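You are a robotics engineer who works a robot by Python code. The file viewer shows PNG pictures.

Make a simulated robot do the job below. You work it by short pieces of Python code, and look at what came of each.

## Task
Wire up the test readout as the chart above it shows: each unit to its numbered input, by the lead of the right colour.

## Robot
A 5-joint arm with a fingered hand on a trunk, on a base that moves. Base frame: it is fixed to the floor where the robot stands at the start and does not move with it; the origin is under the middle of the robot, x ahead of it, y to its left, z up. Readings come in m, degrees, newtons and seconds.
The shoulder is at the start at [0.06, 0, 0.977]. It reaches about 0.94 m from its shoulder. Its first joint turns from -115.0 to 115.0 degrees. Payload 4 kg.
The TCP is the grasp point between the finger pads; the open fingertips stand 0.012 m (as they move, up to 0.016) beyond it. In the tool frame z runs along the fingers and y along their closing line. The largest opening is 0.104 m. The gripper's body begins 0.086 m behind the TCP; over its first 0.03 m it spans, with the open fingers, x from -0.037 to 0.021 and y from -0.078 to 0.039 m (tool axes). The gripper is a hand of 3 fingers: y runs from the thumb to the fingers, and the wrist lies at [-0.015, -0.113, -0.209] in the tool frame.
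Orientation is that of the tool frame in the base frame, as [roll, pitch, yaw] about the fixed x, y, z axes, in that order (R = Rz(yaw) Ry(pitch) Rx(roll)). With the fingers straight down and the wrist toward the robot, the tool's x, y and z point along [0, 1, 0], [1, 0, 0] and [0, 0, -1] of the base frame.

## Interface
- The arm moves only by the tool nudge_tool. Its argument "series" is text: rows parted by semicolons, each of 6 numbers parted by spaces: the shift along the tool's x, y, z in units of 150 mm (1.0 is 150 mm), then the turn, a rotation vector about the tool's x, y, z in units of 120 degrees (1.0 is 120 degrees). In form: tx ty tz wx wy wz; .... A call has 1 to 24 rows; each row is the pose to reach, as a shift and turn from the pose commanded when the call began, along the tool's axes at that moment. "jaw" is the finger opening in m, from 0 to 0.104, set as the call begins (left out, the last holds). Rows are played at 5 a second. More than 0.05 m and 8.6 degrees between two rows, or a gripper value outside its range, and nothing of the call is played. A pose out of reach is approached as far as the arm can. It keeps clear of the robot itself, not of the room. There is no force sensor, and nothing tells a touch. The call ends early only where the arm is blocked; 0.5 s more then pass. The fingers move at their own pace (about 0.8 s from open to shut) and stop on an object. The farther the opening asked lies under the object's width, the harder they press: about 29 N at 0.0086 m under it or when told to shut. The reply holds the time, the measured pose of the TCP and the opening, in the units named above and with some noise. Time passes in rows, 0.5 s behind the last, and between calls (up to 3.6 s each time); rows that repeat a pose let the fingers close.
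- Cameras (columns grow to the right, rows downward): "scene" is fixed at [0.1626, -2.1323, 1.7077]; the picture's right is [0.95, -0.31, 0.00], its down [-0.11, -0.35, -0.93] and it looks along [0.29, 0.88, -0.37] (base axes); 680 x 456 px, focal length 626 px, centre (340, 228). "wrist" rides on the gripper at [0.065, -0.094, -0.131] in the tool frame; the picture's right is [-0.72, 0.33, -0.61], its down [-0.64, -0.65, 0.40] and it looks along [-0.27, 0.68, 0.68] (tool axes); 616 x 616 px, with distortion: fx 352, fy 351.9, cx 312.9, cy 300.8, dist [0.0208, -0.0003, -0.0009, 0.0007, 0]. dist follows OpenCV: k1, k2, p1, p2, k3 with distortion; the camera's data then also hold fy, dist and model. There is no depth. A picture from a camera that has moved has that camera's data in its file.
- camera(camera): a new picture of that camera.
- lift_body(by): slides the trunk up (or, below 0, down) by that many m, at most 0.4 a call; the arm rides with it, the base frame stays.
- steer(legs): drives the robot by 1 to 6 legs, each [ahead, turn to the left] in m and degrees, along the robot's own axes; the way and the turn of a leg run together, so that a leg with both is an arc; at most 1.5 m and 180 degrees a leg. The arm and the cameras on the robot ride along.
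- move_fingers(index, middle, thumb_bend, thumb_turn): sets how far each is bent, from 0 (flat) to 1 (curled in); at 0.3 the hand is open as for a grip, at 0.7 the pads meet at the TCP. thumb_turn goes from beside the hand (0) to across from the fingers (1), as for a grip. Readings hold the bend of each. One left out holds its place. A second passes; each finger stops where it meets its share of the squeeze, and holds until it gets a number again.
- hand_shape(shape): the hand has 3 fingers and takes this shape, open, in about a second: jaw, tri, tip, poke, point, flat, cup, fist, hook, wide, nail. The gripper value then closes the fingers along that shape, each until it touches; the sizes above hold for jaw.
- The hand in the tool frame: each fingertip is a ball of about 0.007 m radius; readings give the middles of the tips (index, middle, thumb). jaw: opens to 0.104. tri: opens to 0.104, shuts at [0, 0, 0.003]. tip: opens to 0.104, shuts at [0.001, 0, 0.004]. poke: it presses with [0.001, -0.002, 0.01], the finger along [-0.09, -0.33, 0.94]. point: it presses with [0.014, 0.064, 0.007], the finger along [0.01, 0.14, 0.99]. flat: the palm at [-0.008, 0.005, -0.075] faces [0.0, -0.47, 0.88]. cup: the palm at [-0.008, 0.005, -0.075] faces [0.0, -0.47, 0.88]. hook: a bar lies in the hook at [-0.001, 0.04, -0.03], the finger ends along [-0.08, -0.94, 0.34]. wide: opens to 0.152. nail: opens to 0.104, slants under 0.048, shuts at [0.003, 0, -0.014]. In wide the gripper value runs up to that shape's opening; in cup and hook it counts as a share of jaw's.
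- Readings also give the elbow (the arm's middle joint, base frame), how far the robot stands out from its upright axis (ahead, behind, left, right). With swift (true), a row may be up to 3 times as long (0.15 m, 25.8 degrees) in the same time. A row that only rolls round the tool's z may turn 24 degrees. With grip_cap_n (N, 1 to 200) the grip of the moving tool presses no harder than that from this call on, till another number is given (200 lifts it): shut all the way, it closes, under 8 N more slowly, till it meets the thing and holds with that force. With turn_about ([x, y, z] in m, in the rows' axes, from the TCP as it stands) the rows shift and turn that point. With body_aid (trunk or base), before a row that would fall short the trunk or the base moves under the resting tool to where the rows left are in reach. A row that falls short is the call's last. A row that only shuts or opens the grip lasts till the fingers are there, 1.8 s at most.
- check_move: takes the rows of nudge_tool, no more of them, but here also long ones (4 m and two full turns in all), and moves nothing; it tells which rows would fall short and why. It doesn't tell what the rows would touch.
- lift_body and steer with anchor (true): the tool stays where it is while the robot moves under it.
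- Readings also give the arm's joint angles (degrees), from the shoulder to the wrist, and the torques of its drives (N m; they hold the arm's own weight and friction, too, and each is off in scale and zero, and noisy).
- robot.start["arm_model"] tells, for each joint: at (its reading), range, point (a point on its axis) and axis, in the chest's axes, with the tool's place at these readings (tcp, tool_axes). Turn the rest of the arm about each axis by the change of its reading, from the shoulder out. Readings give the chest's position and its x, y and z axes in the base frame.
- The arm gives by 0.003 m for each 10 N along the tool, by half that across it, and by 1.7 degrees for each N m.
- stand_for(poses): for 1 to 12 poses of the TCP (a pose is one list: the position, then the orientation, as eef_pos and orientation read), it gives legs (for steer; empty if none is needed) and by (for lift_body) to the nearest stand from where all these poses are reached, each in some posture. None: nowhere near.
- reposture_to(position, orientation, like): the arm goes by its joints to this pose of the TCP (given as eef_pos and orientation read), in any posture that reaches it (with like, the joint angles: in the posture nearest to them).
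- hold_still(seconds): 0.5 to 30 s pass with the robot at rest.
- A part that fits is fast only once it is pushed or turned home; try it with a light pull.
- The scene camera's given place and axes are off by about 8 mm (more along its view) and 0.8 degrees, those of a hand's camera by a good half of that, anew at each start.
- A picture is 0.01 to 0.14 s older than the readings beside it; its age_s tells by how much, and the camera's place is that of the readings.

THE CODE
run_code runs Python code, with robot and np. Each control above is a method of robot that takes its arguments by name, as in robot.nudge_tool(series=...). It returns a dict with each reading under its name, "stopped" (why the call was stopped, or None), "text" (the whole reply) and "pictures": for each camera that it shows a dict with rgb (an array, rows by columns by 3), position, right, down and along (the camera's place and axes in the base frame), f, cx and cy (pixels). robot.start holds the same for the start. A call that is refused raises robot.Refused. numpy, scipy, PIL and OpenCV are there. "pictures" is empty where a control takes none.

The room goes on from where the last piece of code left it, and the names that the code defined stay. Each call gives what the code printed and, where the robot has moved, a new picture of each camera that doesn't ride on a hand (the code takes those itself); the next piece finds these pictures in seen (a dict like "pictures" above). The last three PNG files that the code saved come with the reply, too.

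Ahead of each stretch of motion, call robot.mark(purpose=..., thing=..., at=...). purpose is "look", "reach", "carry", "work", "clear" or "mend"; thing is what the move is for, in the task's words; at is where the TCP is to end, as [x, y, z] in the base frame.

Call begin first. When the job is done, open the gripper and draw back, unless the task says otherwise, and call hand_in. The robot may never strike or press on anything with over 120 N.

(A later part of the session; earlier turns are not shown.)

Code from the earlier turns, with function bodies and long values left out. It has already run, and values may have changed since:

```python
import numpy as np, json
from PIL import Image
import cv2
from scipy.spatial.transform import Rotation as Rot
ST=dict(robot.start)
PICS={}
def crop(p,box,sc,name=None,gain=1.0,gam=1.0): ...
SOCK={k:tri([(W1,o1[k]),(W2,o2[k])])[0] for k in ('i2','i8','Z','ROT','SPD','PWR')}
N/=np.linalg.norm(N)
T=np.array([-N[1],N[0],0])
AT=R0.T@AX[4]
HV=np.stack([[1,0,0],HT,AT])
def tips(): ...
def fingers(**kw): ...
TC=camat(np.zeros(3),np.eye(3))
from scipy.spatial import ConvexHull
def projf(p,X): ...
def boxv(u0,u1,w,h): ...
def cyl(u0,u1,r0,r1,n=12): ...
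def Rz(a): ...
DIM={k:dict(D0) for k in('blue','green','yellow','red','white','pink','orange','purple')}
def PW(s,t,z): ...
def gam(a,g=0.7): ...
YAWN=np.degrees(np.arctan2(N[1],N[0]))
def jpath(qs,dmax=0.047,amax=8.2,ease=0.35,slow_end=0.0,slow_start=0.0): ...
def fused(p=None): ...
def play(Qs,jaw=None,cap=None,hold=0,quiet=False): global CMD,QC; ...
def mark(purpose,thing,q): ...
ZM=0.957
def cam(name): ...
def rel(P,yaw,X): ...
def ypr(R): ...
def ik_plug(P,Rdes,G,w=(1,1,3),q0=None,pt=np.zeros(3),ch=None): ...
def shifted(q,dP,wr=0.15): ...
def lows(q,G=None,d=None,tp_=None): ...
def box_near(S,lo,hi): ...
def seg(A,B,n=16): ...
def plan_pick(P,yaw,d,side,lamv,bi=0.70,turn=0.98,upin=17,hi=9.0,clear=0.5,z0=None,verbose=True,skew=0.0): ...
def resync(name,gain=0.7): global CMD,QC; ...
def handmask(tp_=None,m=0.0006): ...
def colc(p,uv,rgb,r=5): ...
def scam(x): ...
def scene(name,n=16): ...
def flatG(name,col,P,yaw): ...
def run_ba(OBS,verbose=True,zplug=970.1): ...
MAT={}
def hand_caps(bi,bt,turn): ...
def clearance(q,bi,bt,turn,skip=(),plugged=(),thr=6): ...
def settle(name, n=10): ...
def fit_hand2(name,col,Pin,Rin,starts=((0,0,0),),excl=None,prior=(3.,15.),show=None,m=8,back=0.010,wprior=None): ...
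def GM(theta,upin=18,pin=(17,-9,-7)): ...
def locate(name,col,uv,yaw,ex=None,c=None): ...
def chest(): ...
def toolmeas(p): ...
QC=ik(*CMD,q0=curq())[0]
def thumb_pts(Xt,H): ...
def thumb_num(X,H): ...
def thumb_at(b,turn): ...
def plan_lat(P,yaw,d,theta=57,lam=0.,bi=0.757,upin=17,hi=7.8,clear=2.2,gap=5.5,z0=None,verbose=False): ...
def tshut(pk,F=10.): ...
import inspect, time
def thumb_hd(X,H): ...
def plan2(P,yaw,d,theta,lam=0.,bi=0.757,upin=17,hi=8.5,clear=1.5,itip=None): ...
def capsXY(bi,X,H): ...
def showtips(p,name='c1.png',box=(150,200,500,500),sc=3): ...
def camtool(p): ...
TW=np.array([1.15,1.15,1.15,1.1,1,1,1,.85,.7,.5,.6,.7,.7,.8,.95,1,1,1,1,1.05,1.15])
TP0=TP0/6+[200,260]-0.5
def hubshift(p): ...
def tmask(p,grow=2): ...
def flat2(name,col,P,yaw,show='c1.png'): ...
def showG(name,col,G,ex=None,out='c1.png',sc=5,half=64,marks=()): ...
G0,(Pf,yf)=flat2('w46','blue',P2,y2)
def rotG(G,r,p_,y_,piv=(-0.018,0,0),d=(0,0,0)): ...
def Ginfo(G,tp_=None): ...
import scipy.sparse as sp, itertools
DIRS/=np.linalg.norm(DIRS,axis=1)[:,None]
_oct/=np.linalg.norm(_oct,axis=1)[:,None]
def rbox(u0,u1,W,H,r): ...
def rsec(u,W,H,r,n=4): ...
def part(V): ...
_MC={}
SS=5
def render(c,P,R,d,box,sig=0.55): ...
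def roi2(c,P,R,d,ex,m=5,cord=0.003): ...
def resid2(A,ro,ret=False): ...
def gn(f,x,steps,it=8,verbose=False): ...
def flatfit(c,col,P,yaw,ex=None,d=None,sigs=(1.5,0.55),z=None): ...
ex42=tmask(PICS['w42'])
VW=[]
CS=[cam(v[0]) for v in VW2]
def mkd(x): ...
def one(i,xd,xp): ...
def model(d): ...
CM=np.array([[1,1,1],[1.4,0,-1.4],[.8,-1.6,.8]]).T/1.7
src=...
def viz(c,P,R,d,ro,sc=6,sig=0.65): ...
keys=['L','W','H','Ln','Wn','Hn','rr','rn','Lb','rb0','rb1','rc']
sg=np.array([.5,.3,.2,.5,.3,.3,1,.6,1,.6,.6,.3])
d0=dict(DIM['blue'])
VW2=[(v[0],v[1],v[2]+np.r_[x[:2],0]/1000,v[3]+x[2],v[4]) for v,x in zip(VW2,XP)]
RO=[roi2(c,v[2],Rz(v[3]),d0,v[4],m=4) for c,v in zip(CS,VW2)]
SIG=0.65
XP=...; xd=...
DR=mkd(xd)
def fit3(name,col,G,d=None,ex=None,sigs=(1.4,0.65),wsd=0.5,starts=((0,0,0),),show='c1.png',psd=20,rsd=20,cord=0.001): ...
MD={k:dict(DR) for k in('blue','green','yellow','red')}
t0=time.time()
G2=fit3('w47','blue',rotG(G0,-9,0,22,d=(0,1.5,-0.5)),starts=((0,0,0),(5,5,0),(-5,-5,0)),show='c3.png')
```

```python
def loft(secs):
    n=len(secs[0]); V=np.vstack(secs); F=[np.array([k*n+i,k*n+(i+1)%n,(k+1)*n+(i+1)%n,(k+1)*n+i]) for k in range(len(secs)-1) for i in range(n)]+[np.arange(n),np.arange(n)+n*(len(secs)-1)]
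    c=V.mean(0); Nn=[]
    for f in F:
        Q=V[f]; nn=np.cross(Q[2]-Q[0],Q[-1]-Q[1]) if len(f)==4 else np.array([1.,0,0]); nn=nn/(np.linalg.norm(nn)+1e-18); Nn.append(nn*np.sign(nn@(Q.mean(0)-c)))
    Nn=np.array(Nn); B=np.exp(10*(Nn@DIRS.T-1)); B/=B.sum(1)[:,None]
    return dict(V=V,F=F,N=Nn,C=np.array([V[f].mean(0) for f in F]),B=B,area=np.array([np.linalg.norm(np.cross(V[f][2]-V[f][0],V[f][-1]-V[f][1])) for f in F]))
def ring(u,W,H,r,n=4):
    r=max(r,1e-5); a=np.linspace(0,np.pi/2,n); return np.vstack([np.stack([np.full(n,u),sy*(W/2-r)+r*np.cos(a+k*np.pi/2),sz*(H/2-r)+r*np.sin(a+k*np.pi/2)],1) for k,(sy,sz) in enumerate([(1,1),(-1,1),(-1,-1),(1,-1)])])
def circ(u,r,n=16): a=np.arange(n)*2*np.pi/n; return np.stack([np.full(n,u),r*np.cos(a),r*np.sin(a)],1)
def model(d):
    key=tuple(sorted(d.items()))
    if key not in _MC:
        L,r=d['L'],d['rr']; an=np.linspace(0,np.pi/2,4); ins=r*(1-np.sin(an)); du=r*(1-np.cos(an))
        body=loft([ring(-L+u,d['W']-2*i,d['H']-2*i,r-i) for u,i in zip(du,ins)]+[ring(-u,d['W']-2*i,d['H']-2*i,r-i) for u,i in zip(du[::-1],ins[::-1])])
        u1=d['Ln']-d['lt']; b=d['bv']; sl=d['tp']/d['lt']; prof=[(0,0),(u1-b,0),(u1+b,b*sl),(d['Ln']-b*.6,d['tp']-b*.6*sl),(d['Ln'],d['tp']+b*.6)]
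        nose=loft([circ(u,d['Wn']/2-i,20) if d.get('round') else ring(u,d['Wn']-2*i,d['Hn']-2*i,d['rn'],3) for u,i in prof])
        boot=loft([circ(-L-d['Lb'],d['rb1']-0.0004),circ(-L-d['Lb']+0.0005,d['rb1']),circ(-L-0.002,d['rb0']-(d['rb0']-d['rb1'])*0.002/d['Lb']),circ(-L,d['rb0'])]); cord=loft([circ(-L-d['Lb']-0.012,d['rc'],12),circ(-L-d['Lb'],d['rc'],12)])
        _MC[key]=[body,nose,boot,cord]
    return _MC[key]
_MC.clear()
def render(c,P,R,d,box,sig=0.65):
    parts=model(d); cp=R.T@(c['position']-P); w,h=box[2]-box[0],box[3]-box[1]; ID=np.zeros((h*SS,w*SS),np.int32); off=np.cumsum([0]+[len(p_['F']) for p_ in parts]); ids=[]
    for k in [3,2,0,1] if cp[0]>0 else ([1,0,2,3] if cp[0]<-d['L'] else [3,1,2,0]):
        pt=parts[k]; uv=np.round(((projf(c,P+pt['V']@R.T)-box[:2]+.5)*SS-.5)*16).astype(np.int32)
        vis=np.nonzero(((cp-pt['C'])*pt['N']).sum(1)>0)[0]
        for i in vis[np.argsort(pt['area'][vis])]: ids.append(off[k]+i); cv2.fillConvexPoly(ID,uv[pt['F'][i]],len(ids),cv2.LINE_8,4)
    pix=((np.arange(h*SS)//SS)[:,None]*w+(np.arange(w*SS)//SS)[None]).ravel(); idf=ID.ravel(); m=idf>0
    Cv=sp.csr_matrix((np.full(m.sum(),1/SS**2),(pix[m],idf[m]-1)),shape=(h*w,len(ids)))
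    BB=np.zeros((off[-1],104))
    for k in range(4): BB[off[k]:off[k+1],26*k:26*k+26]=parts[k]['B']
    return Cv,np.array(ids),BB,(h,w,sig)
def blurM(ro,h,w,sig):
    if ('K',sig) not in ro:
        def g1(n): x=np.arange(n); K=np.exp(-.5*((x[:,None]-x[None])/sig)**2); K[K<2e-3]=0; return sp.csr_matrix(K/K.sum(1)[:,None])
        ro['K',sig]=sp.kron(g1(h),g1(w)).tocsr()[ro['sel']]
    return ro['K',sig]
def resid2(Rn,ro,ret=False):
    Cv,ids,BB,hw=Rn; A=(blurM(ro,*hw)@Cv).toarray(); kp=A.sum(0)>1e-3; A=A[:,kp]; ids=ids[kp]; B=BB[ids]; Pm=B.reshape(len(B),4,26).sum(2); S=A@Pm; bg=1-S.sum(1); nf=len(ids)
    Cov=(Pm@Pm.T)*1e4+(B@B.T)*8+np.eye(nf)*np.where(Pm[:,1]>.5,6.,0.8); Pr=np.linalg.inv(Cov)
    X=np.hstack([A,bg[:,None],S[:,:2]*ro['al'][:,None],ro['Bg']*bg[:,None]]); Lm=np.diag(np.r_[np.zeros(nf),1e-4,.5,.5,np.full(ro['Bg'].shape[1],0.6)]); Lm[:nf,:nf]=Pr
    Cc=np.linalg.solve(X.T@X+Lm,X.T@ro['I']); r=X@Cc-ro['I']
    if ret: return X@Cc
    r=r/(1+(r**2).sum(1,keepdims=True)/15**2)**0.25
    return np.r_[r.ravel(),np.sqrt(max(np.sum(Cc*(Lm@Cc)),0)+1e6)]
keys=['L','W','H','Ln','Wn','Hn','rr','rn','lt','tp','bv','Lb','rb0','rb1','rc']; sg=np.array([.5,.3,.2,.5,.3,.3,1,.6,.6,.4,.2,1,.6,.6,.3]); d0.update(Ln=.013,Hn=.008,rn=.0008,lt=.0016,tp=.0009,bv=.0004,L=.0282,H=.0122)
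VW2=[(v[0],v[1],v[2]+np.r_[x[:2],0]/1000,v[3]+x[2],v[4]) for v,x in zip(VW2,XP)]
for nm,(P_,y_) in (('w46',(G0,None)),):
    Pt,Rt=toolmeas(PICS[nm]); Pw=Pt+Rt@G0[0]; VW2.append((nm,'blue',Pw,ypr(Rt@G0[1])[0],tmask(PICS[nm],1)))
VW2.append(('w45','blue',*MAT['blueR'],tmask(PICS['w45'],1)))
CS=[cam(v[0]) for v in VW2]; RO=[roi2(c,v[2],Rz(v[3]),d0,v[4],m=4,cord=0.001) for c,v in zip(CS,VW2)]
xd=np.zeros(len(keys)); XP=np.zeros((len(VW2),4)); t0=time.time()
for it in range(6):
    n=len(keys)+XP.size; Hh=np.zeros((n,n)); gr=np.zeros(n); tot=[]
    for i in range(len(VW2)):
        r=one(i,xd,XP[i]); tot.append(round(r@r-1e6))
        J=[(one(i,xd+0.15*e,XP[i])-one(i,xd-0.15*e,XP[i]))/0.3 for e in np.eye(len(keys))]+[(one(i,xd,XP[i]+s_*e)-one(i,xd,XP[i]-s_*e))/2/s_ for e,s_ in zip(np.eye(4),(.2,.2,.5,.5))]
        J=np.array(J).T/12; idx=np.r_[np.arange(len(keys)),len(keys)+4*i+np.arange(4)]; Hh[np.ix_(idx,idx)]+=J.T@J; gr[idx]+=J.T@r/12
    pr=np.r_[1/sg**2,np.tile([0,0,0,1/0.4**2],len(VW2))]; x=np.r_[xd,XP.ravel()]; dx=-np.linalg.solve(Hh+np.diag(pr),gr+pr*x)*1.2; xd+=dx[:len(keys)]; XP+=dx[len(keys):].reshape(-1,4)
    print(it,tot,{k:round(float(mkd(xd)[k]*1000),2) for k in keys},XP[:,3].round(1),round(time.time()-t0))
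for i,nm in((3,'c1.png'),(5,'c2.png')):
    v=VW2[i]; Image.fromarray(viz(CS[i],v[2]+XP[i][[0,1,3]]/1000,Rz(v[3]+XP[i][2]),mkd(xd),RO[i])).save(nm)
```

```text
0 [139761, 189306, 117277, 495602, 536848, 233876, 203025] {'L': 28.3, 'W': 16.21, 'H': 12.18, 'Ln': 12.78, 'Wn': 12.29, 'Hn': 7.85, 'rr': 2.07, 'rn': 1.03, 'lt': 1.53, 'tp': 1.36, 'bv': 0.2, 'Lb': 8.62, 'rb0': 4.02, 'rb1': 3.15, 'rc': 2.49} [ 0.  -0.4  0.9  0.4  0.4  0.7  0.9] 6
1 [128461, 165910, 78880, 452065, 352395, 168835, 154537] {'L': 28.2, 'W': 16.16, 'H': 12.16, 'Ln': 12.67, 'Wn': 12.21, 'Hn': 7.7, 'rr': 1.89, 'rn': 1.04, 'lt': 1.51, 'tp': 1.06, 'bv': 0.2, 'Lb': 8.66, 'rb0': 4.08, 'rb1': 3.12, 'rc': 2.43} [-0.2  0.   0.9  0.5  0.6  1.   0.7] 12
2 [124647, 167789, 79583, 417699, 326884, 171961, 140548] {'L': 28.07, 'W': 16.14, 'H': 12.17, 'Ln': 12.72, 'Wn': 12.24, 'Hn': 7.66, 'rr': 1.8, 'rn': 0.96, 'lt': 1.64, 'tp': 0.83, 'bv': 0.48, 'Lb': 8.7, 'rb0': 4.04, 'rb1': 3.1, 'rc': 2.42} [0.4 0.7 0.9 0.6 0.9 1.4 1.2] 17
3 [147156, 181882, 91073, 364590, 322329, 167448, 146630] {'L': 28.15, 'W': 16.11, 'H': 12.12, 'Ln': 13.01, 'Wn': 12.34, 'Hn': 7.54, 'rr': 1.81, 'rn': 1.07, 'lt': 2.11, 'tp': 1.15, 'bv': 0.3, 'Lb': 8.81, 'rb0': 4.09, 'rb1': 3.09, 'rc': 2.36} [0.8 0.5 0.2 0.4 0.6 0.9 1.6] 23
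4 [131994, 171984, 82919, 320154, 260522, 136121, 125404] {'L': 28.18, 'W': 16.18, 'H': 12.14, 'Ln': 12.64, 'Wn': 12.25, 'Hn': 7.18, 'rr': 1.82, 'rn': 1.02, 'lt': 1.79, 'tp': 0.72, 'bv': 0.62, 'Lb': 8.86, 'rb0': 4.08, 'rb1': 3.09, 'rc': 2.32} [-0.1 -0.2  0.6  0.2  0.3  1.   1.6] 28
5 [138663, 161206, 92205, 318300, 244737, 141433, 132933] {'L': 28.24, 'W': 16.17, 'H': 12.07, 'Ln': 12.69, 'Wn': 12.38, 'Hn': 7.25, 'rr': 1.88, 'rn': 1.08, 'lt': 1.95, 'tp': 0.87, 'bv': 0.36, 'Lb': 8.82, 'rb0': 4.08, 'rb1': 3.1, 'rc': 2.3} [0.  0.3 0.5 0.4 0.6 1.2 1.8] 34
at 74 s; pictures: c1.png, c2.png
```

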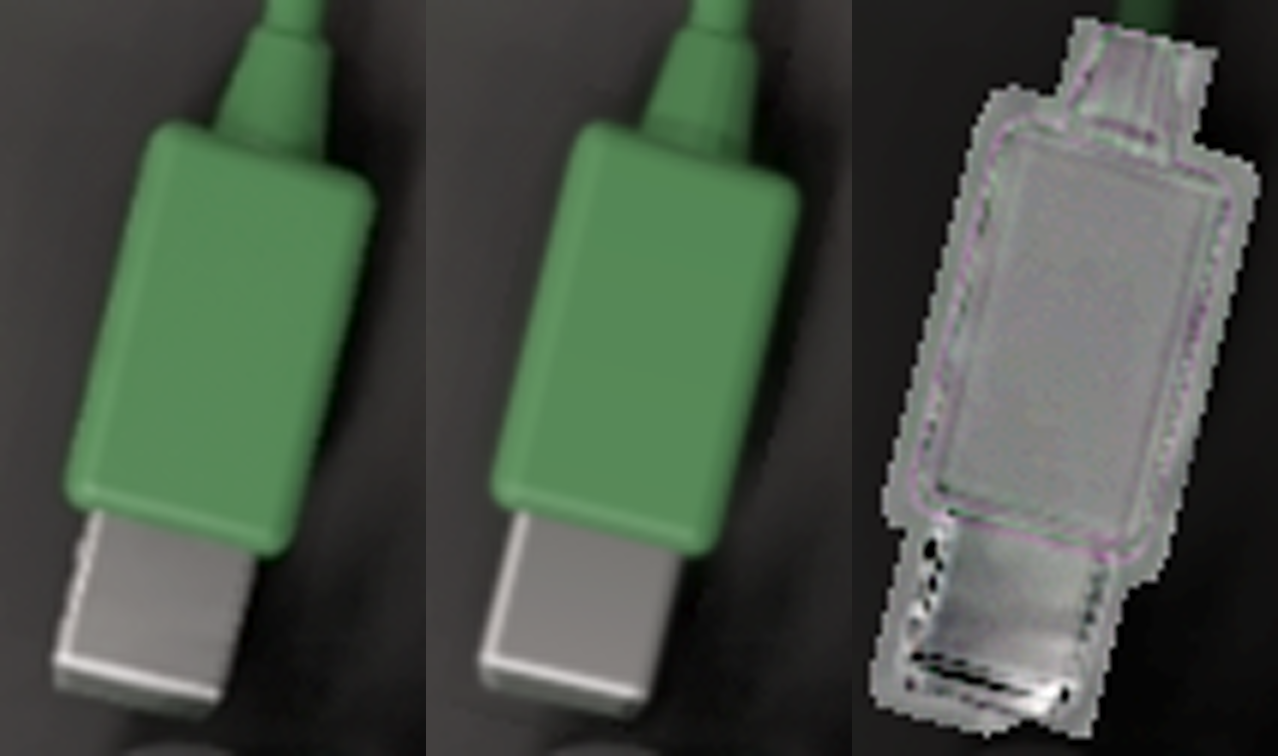

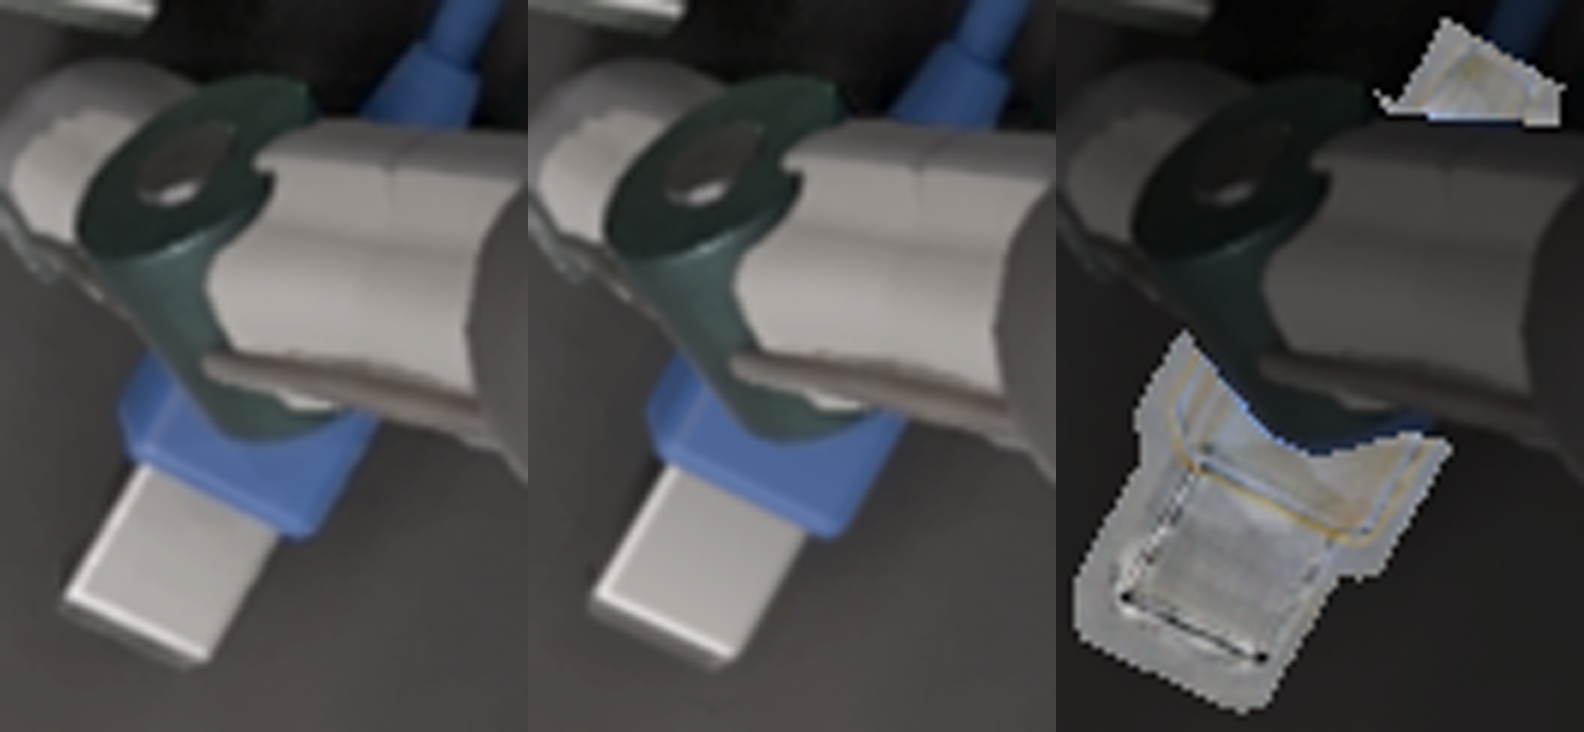

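```python
DR=dict(L=.0282,W=.01615,H=.0121,Ln=.0128,Wn=.01225,Hn=.0075,rr=.00185,rn=.001,lt=.00185,tp=.0009,bv=.0004,Lb=.0088,rb0=.00408,rb1=.0031,rc=.0023,ch=.0012)
MD={k:dict(DR) for k in('blue','green','yellow','red')}; SS=7
Pt,Rt=toolmeas(PICS['w45']); G45=(Rt.T@(MAT['blueR'][0]+[0,0,0.001]-Pt),Rt.T@Rz(MAT['blueR'][1])); Ginfo(G45)
ST5=((0,0,0),(4,4,0),(-4,-4,0),(4,-4,0),(-4,4,0))
t0=time.time(); fit3('w45','blue',G45,starts=ST5,show=None); print(time.time()-t0)
G0b=rotG(G0,0,0,0,d=(0,0,1)); Ginfo(G0b); fit3('w46','blue',G0b,starts=ST5,show=None)
G2=fit3('w47','blue',G2,starts=ST5,show='c3.png')
```

```text
theta 79.0 nose down 1.6 left side down 4.2 front XHD [ 18.2 -21.5   6.7] index [-18.6  16.2  15.3] thumb [-10.4 -11.4  15.7]
fit3 [ 0.1 -0.3  0.2  1.8  1.1  0.9] sd [0.1 0.1 0.3 0.5 0.5 0.2] rms 12.91 [(np.float64(12.91), [1.5, 1.3, 1.0]), (np.float64(12.92), [1.1, 0.7, 0.7]), (np.float64(12.92), [1.0, 1.0, 0.8]), (np.float64(13.08), [-2.9, 0.5, 0.6])]
theta 78.2 nose down 2.8 left side down 2.3 front XHD [ 18.2 -21.6   6.9] index [-18.2  15.4  15. ] thumb [-18.3 -16.8  14. ]
8.720360040664673
theta 80.0 nose down 0.1 left side down 0.1 front XHD [ 16.6 -23.1  -4.3] index [-20.4  15.7   3.6] thumb [-11.6 -11.8   5.7]
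fit3 [-0.4 -0.1  0.   1.8  1.5  0.9] sd [0.1 0.1 0.2 0.5 0.4 0.2] rms 11.95 [(np.float64(11.95), [1.5, 1.1, 0.8]), (np.float64(11.95), [1.2, 0.9, 0.8]), (np.float64(11.95), [2.3, 1.5, 1.0]), (np.float64(11.95), [1.4, 0.9, 0.8])]
theta 79.1 nose down 1.5 left side down -1.7 front XHD [ 16.5 -22.6  -3.9] index [-19.2  14.3   3.5] thumb [-18.2 -19.5   4.6]
fit3 [-0.3 -0.5  0.9 -0.4  0.5 -0.3] sd [0.1 0.1 0.2 0.3 0.3 0.2] rms 12.65 [(np.float64(12.65), [1.2, 1.4, 0.3]), (np.float64(12.67), [-1.0, -0.3, -0.6]), (np.float64(12.68), [-0.8, -3.1, -1.7]), (np.float64(12.69), [-6.6, -3.8, -2.0])]
theta 63.0 nose down -0.1 left side down 9.8 front XHD [  9.3 -22.   -4.9] index [-17.2  13.2   5.4] thumb [-16.8 -15.5   2.6]
at 74 s; pictures: c3.png
```

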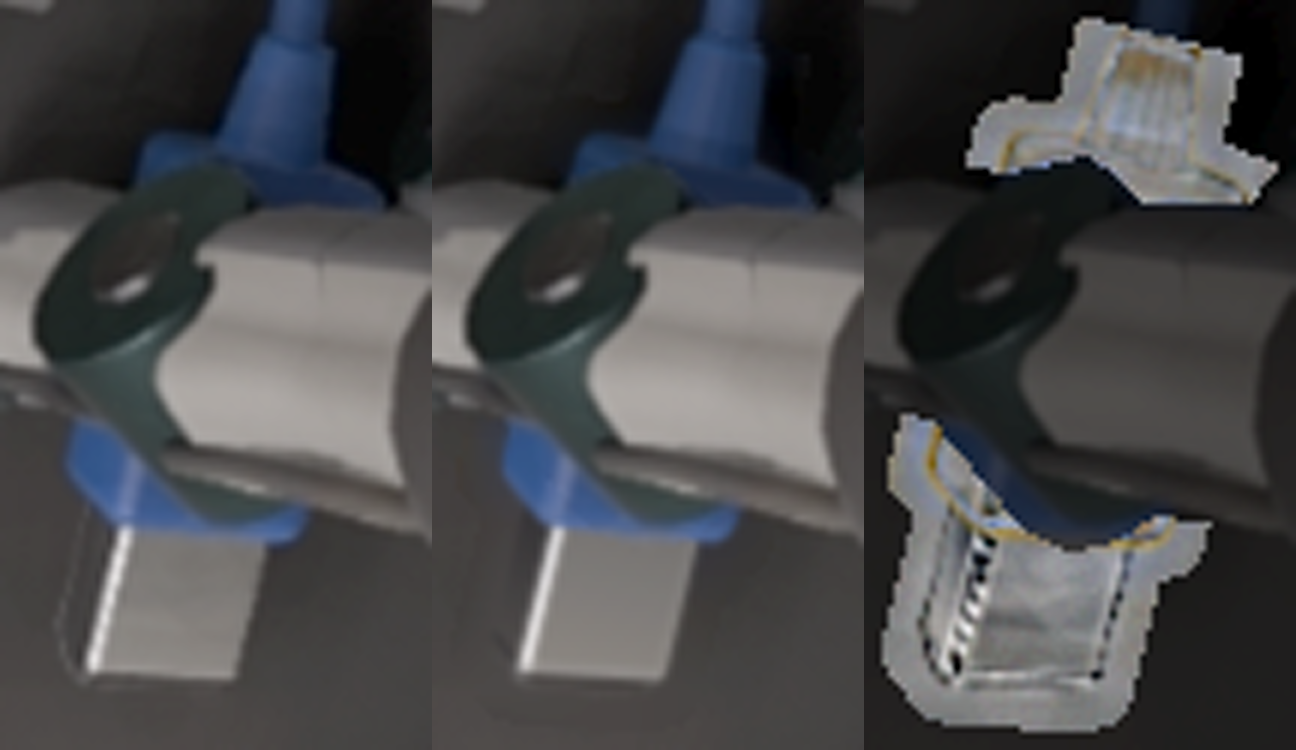

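```python
fingers(thumb_bend=0.715); p=settle('w48'); print(ST['time_s'],ST['joint torques'],hubshift(p))
G3=fit3('w48','blue',rotG(G2,5,0,-7),starts=ST5[:3],show='c1.png')
```

```text
bend [0.76, 1.0, 0.69, 0.84] stopped None gap 0.0132 
 tips tool [[4.7, -5.0, -6.1], [-10.0, -7.5, -57.9], [29.3, -15.5, 1.7]] 
 XHD [[4.7, -0.3, -7.9], [-10.0, 28.9, -50.8], [29.3, -13.4, -8.0]]
settled after 2
74.7 [-2.25, -20.46, -1.31, -6.15, -0.11, -0.94, -0.14] (array([10.9968, 11.9343]), np.float32(0.9005584))
fit3 [-1.7  0.4  0.4  1.   2.5  1.5] sd [0.1 0.1 0.2 0.4 0.4 0.2] rms 12.26 [(np.float64(12.29), [-0.1, 1.0, 1.0]), (np.float64(12.4), [-5.1, -3.2, -0.4])]
theta 68.6 nose down 1.3 left side down 3.8 front XHD [ 11.  -20.9  -4.7] index [-16.9  13.2   3.6] thumb [-13.7 -14.4   2. ]
at 75 s; pictures: scene, c1.png
```

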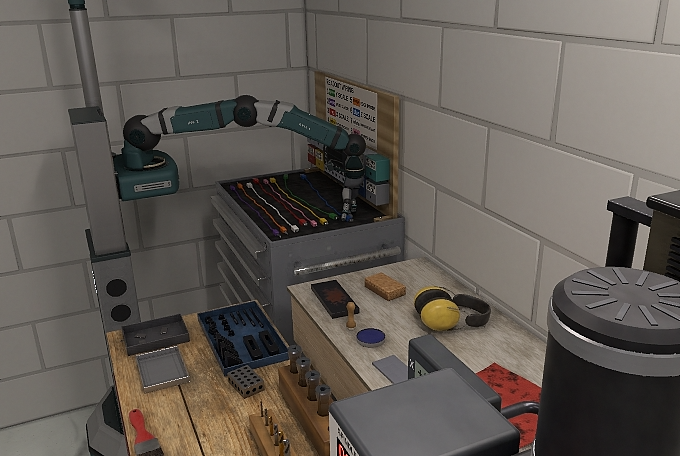

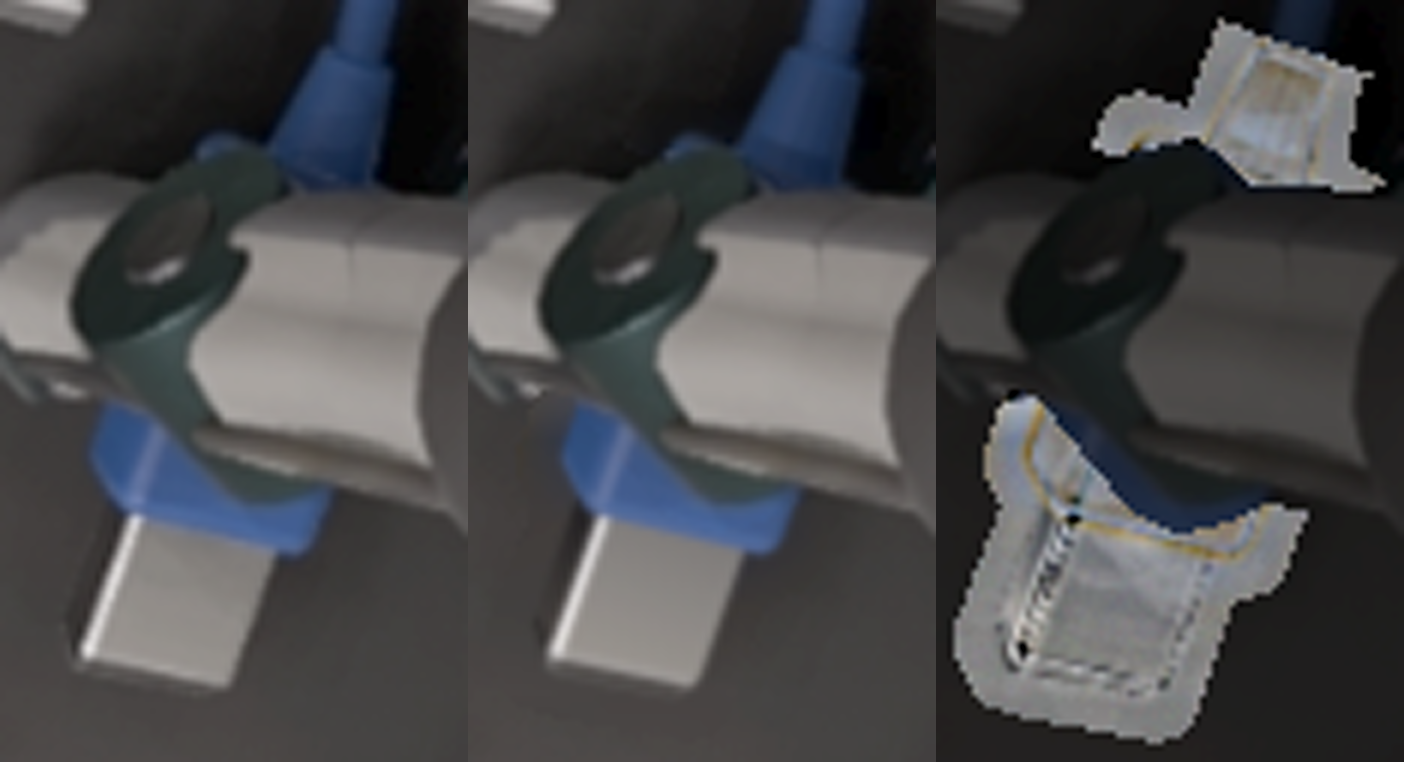

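```python
resync('w48'); RN=Rz(YAWN)
def Gnom(G,roll=None,pitch=None):
    a=G[1].T@AT; r=np.degrees(np.arcsin(a[1])); p_=np.degrees(np.arcsin(a[0]))
    return rotG(G,0 if roll is None else r-roll,0 if pitch is None else pitch-p_,0)
def qsock(key,G,d,off,dz=0,dt=0,q0=None,w=(0.3,1,1.5),yaw=0,pitch=0):
    """nose tip `off` metres in front of the socket (negative: inside)"""
    return ik_plug(SOCK[key]-off*N+dt*T+[0,0,dz],Rz(YAWN+yaw)@Rot.from_euler('y',pitch,degrees=True).as_matrix(),G,w=w,q0=q0,pt=np.array([d['Ln'],0,0]))
def clrnow(q,**kw):
    X=HV@tips()[2]*1000; return clr(q,0.765,X[0],X[1],**kw)
Gc=Gnom(G3,0,0); Ginfo(Gc); d=MD['blue']
q1=shifted(QC,np.array([0,0,0.03])-0.012*N)
q2,e2=ik_plug(PW(-0.075,-0.335,ZM+0.085),Rz(YAWN-45),Gc,q0=q1+[0,0,0,0,-35])
q3,e3=qsock('i6',Gc,d,0.05,dz=0.012,dt=-0.035,q0=q2+[0,0,0,0,-25],yaw=-10)
q4,e4=qsock('i6',Gc,d,0.02,q0=q3); print(q4.round(1),e4,qsock('i6',Gc,d,-0.0128,q0=q4), clrnow(qsock('i6',Gc,d,-0.0128,q0=q4)[0],thr=15))
Qs=jpath([QC,q1,q2,q3,q4],slow_start=0.008,slow_end=0.012); print(len(Qs),[clrnow(q,skip=('blueR',),thr=10)[:1] for q in Qs])
mark('carry','blue lead, right plug to input 6',q4); r=play(Qs); print(r['bend'],(tips()@HV.T*1000).round(1).tolist(),r['joint torques'])
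p=settle('w49'); Image.fromarray(gam(p['rgb'])).resize((1232,1232),Image.LANCZOS).save('c2.png'); print(hubshift(p))
G4=fit3('w49','blue',Gc,starts=ST5[:3],show='c1.png')
```

```text
theta 68.5 nose down 0.0 left side down 0.0 front XHD [ 11.  -20.9  -5.1] index [-16.9  13.4   2.7] thumb [-13.7 -14.3   2.8]
[   6.    47.5   81.4   51.1 -164.2] [-0.  0. -0.] (array([   5.6692,   52.7221,   71.2768,   56.005 , -163.8958]), array([-0.,  0., -0.])) [(4.9, 'th1', 'units'), (5.5, 'th3', 'units'), (8.1, 'th2', 'units'), (8.7, 'idx1', 'units'), (10.0, 'flange', 'units')]
14 [[(5.1, 'flange', 'units')], [], [], [], [], [], [], [], [], [], [], [], [], []]
t 77.9 rows 14 stopped None | err mm [ 0.8 -0.7 -1.7] deg [-0.02  0.26 -0.34] | q [   6.    48.    80.6   51.7 -163.9] gap 0.01
[0.71, 1.0, 0.7, 0.88] [[4.3, 6.5, 5.3], [-10.0, 28.9, -50.8], [24.2, -6.2, -2.9]] [0.92, -22.62, -1.13, -6.54, -0.12, -0.35, -0.15]
settled after 2
(array([24.6228,  7.6817]), np.float32(0.6624928))
fit3 [ -3.8  -2.8  -0.7 -23.9 -10.7  -2.1] sd [0.1 0.1 0.3 1.  0.9 0.3] rms 13.01 [(np.float64(13.08), [-8.6, 7.7, 3.5]), (np.float64(13.08), [-19.1, 6.5, 2.3])]
theta 70.6 nose down -10.7 left side down 23.4 front XHD [ 15.7 -18.3  -7.8] index [-21.7  21.2  -0.7] thumb [-14.9  -2.7  -3.6]
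at 78 s; pictures: scene, c2.png, c1.png
```

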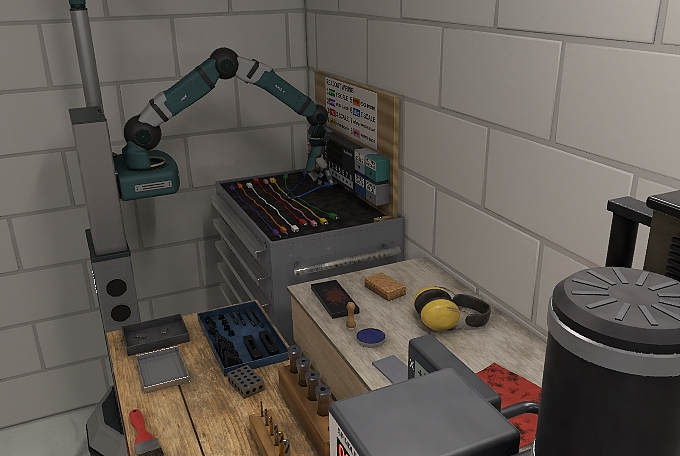

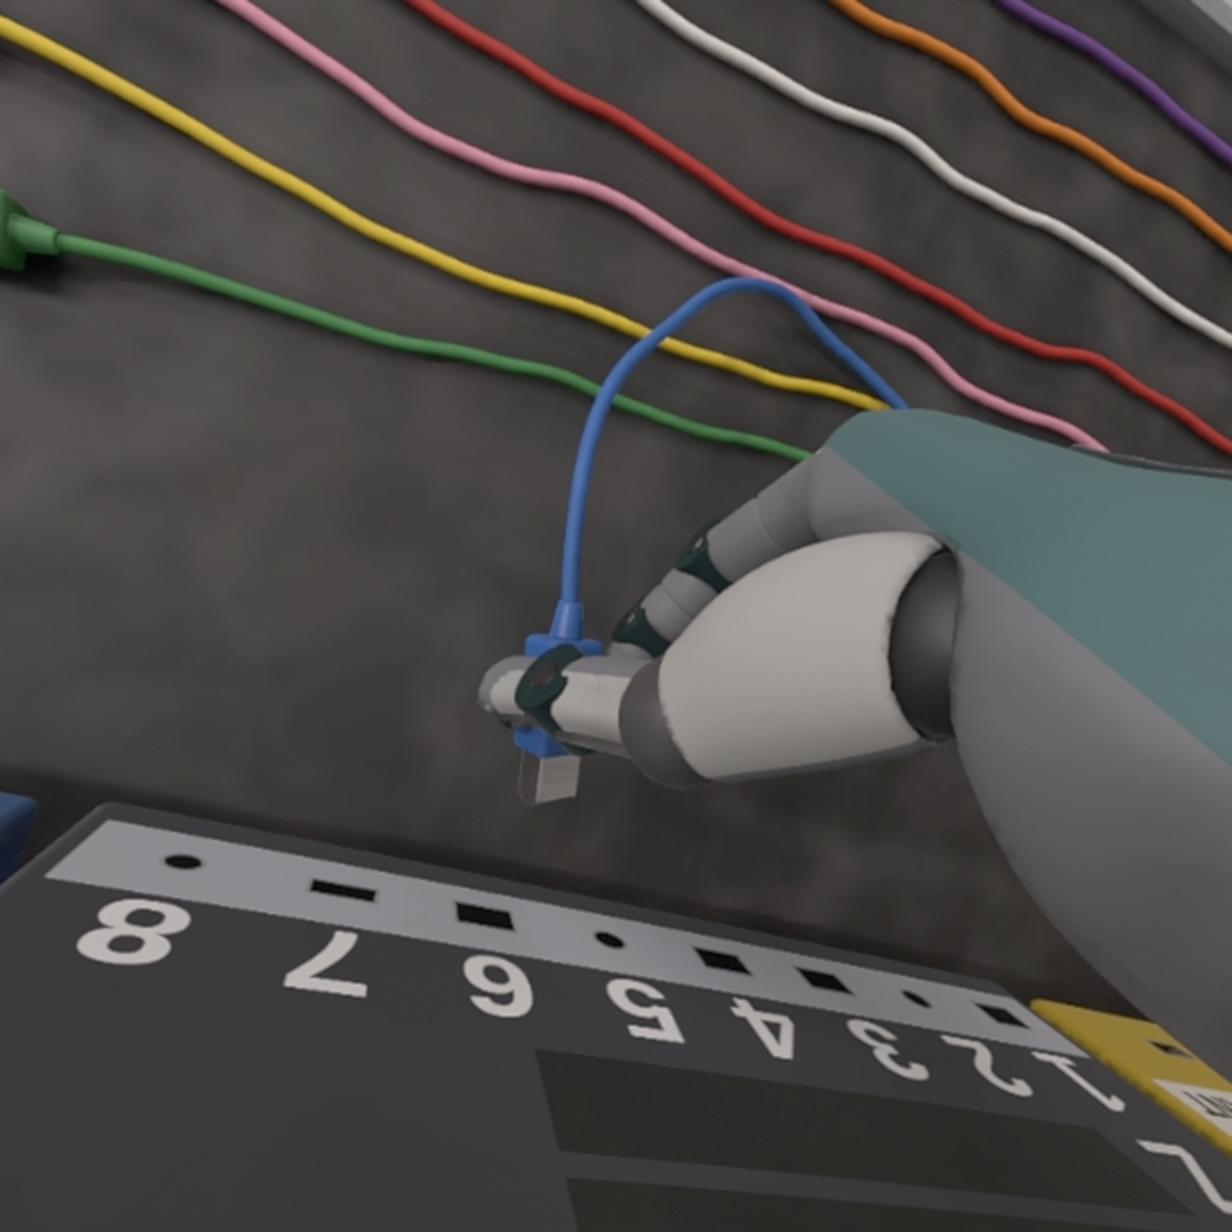

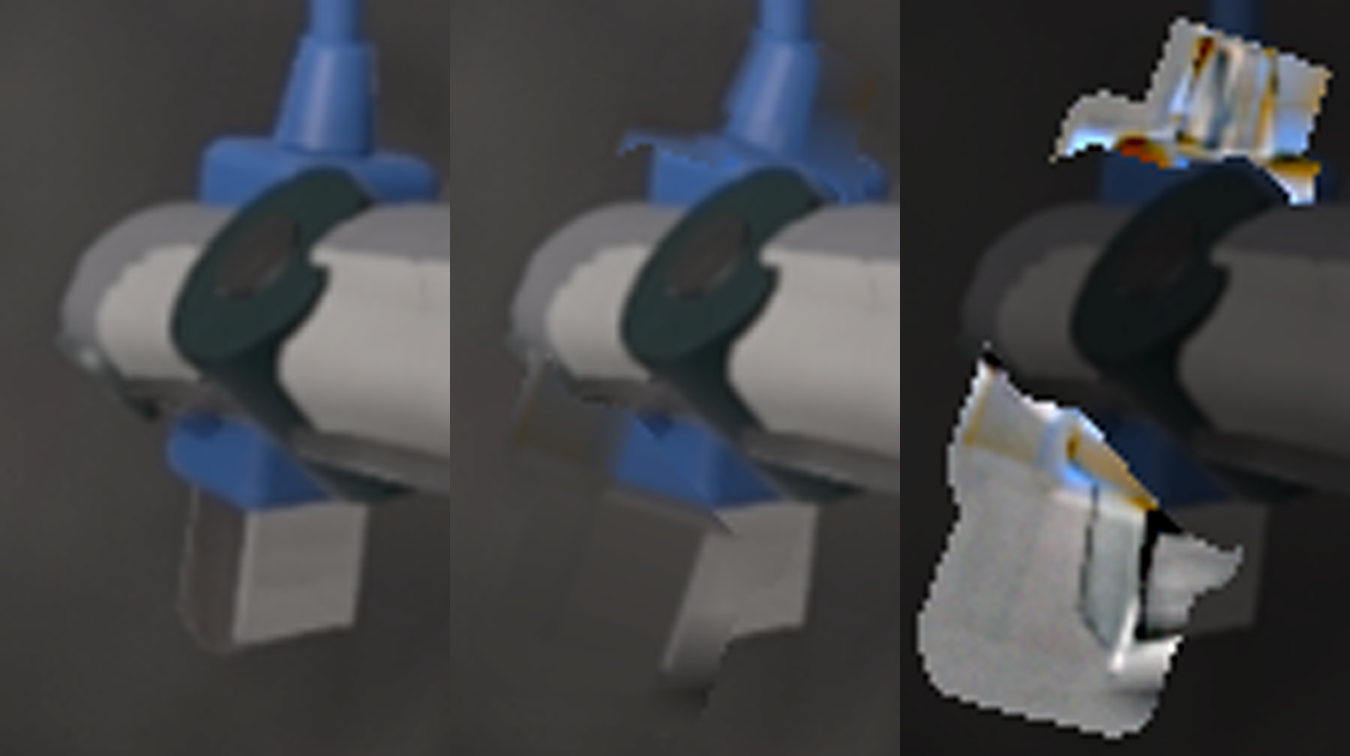

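```python
print(hubshift(PICS['w49']))
def tmask(p,grow=2,idx=False):
    d,sc_=hubshift(p); M=np.zeros((616,616),np.uint8); cv2.fillPoly(M,[np.round(TP0+TW[:,None]*d).astype(np.int32)],1)
    M=cv2.dilate(M,cv2.getStructuringElement(cv2.MORPH_ELLIPSE,(2*grow+1,2*grow+1)))
    cv2.fillPoly(M,[np.array([(303,328),(305,314),(312,305),(318,293),(326,283),(330,268),(350,262),(400,228),(430,206),(470,206),(616,236),(616,550),(540,480),(482,385),(400,385),(340,375)],np.int32)],1)
    return M
G4=fit3('w49','blue',rotG(Gc,-25,0,6,d=(-4,6,-3)),starts=ST5,show='c1.png',wsd=3)
s=scene('s44'); crop(s,(295,155,345,205),18,'c2.png',gam=0.7)
```

```text
(array([24.6228,  7.6817]), np.float32(0.6624928))
fit3 [-0.8 -0.  -5.9 -0.9 -2.6  4.7] sd [0.1 0.1 0.2 0.6 0.5 0.4] rms 12.88 [(np.float64(12.92), [-6.0, -3.0, 4.6]), (np.float64(14.46), [-4.2, 5.5, 4.0]), (np.float64(14.5), [-3.8, 6.0, 3.7]), (np.float64(14.54), [-4.8, 6.6, 2.9])]
theta 57.2 nose down -0.4 left side down 25.8 front XHD [  6.3 -13.8   3.1] index [-16.   12.4   3.6] thumb [-16.1 -12.5   0.7]
at 78 s; pictures: c1.png, c2.png
```

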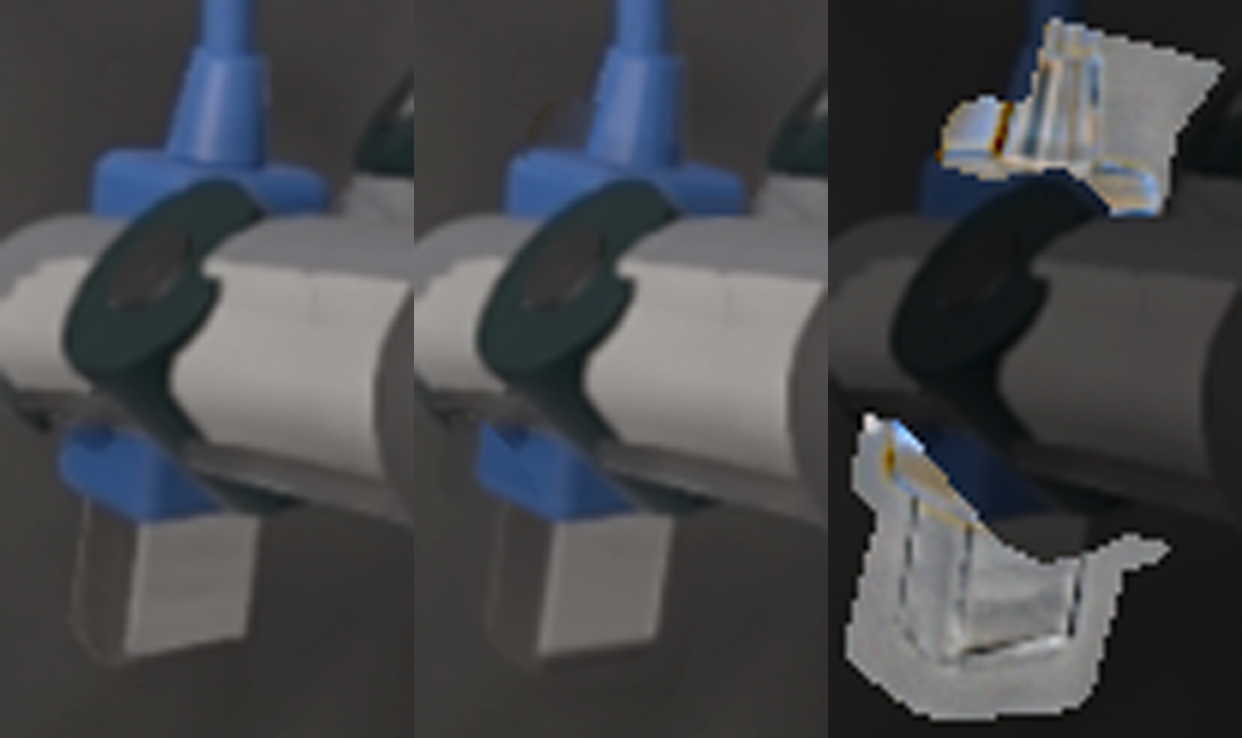

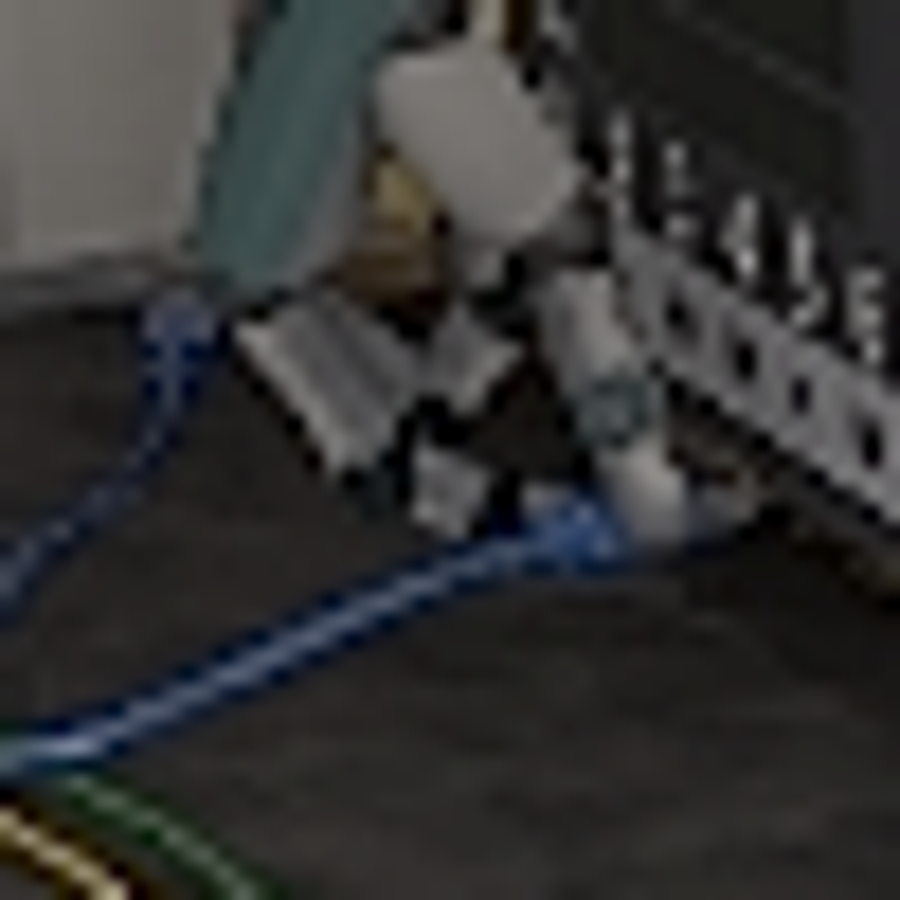

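```python
fingers(index=0.77); p=settle('w50'); print(ST['time_s'],hubshift(p)); showtips(p,'c2.png',box=(200,270,400,440),sc=5)
```

```text
bend [0.73, 1.0, 0.7, 0.83] stopped None gap 0.0116 
 tips tool [[7.1, 4.7, -1.1], [-10.0, -7.5, -57.9], [30.9, -6.7, 0.7]] 
 XHD [[7.1, 4.4, 1.9], [-10.0, 28.9, -50.8], [30.9, -5.8, -3.5]]
settled after 5
79.2 (array([ 20.943 , -10.7043]), np.float32(0.803156))
at 79 s; pictures: scene, c2.png
```

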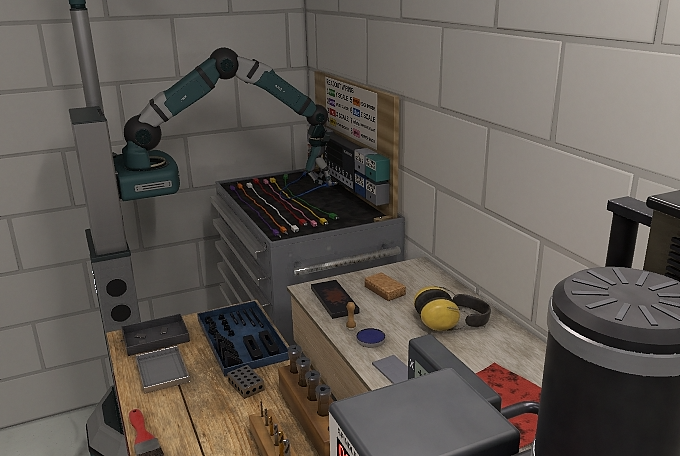

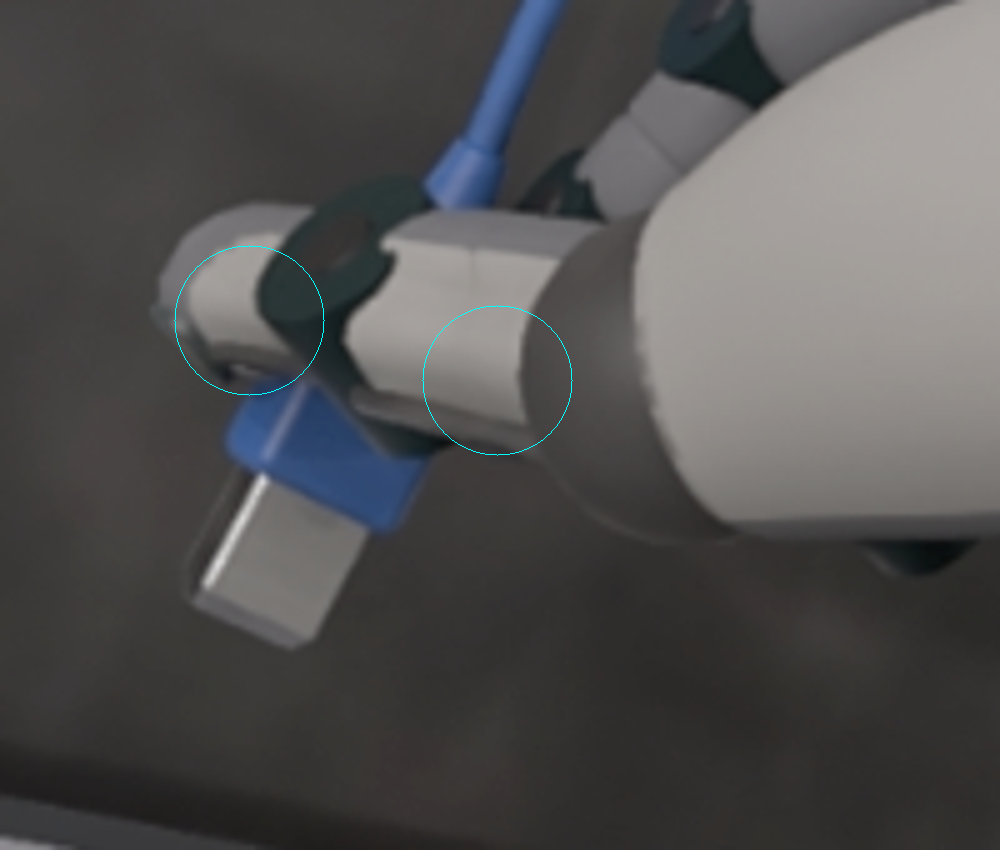

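```python
G5=fit3('w50','blue',rotG(G4,14,0,-22,d=(0,-3,2)),starts=ST5,show='c1.png',wsd=2)
```

```text
fit3 [-2.4 -0.3 -1.9  0.7  2.7 -1.3] sd [0.  0.2 0.4 0.4 0.5 0.2] rms 12.41 [(np.float64(12.41), [-0.7, 0.9, -2.1]), (np.float64(13.19), [13.6, -7.1, -4.3]), (np.float64(13.73), [1.1, 0.6, -0.6]), (np.float64(14.41), [-3.5, -2.4, -0.3])]
theta 78.9 nose down -7.3 left side down 9.0 front XHD [ 15.3 -15.4  -0. ] index [-18.   11.6   2.2] thumb [-11.9 -14.1   2.8]
at 79 s; pictures: c1.png
```

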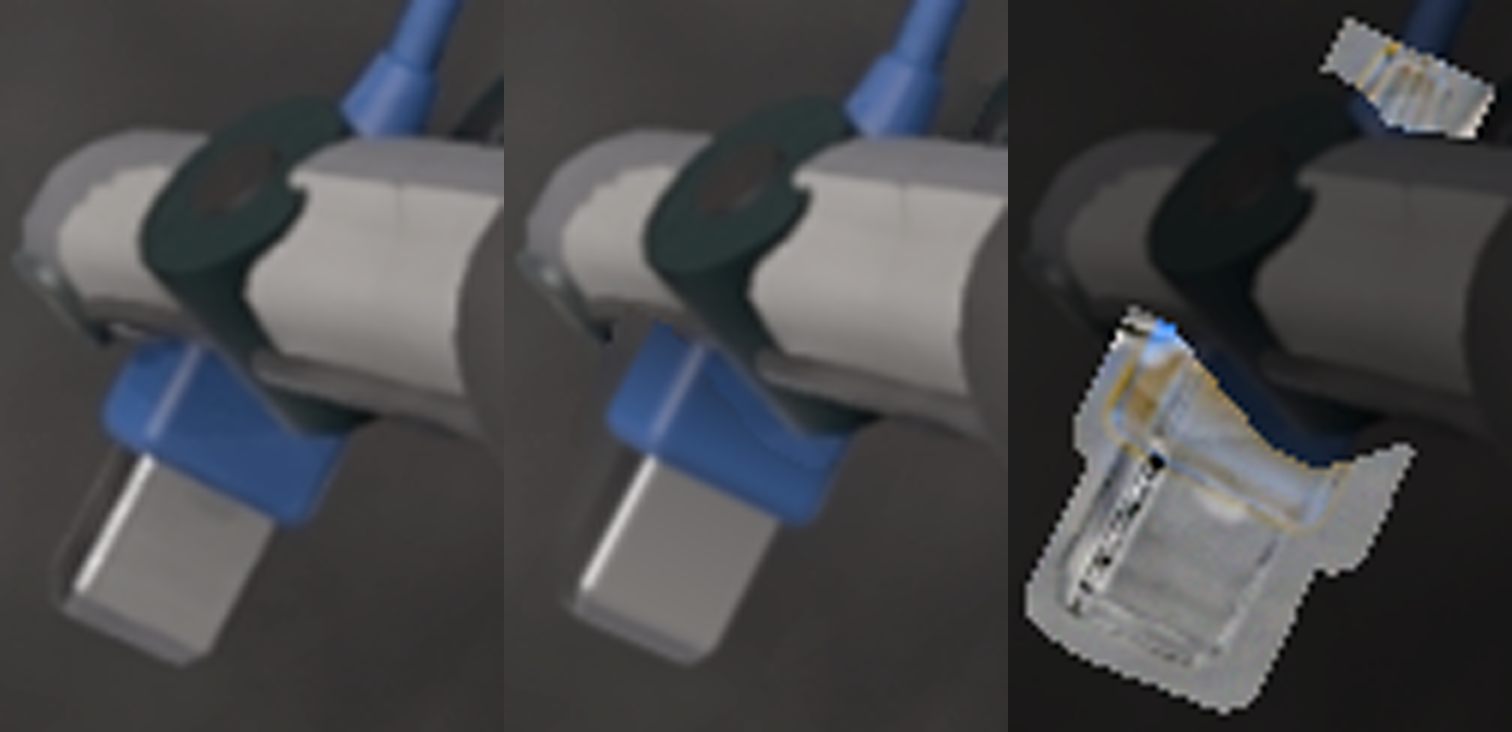

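```python
def hubXH(p):
    d,sc_=hubshift(p); x,h=np.linalg.solve([[-1.55,1.0],[-.8,-2.3]],d); return np.array([39.2+x,-8.6+h]).round(1)
fingers(index=0.757,thumb_bend=0.70,thumb_turn=0.76); p=settle('w51'); print(ST['time_s'],hubXH(p)); showtips(p,'c2.png',box=(200,270,400,440),sc=5)
G6=fit3('w51','blue',G5,starts=ST5,show='c1.png',wsd=2)
```

```text
bend [0.76, 1.0, 0.72, 0.78] stopped None gap 0.0149 
 tips tool [[4.8, -5.1, -5.3], [-10.0, -7.5, -57.9], [35.3, -9.7, 0.3]] 
 XHD [[4.8, -0.9, -7.3], [-10.0, 28.9, -50.8], [35.3, -7.9, -5.6]]
settled after 15
80.7 [31.3 -9.5]
fit3 [ -2.2  -1.5  -0.3 -26.3  27.6  17.3] sd [0.3 0.5 1.1 2.  1.7 1.2] rms 12.52 [(np.float64(12.54), [-21.2, 27.9, 18.3]), (np.float64(12.54), [-27.4, 27.2, 14.0]), (np.float64(12.59), [-32.8, 19.0, 6.0]), (np.float64(12.6), [-29.6, 19.6, 6.4])]
theta 67.2 nose down 22.8 left side down 34.6 front XHD [ 14.2 -11.4   9.6] index [-12.1   1.9  18.3] thumb [-16.3 -20.2  -3.6]
at 82 s; pictures: scene, c2.png, c1.png
```

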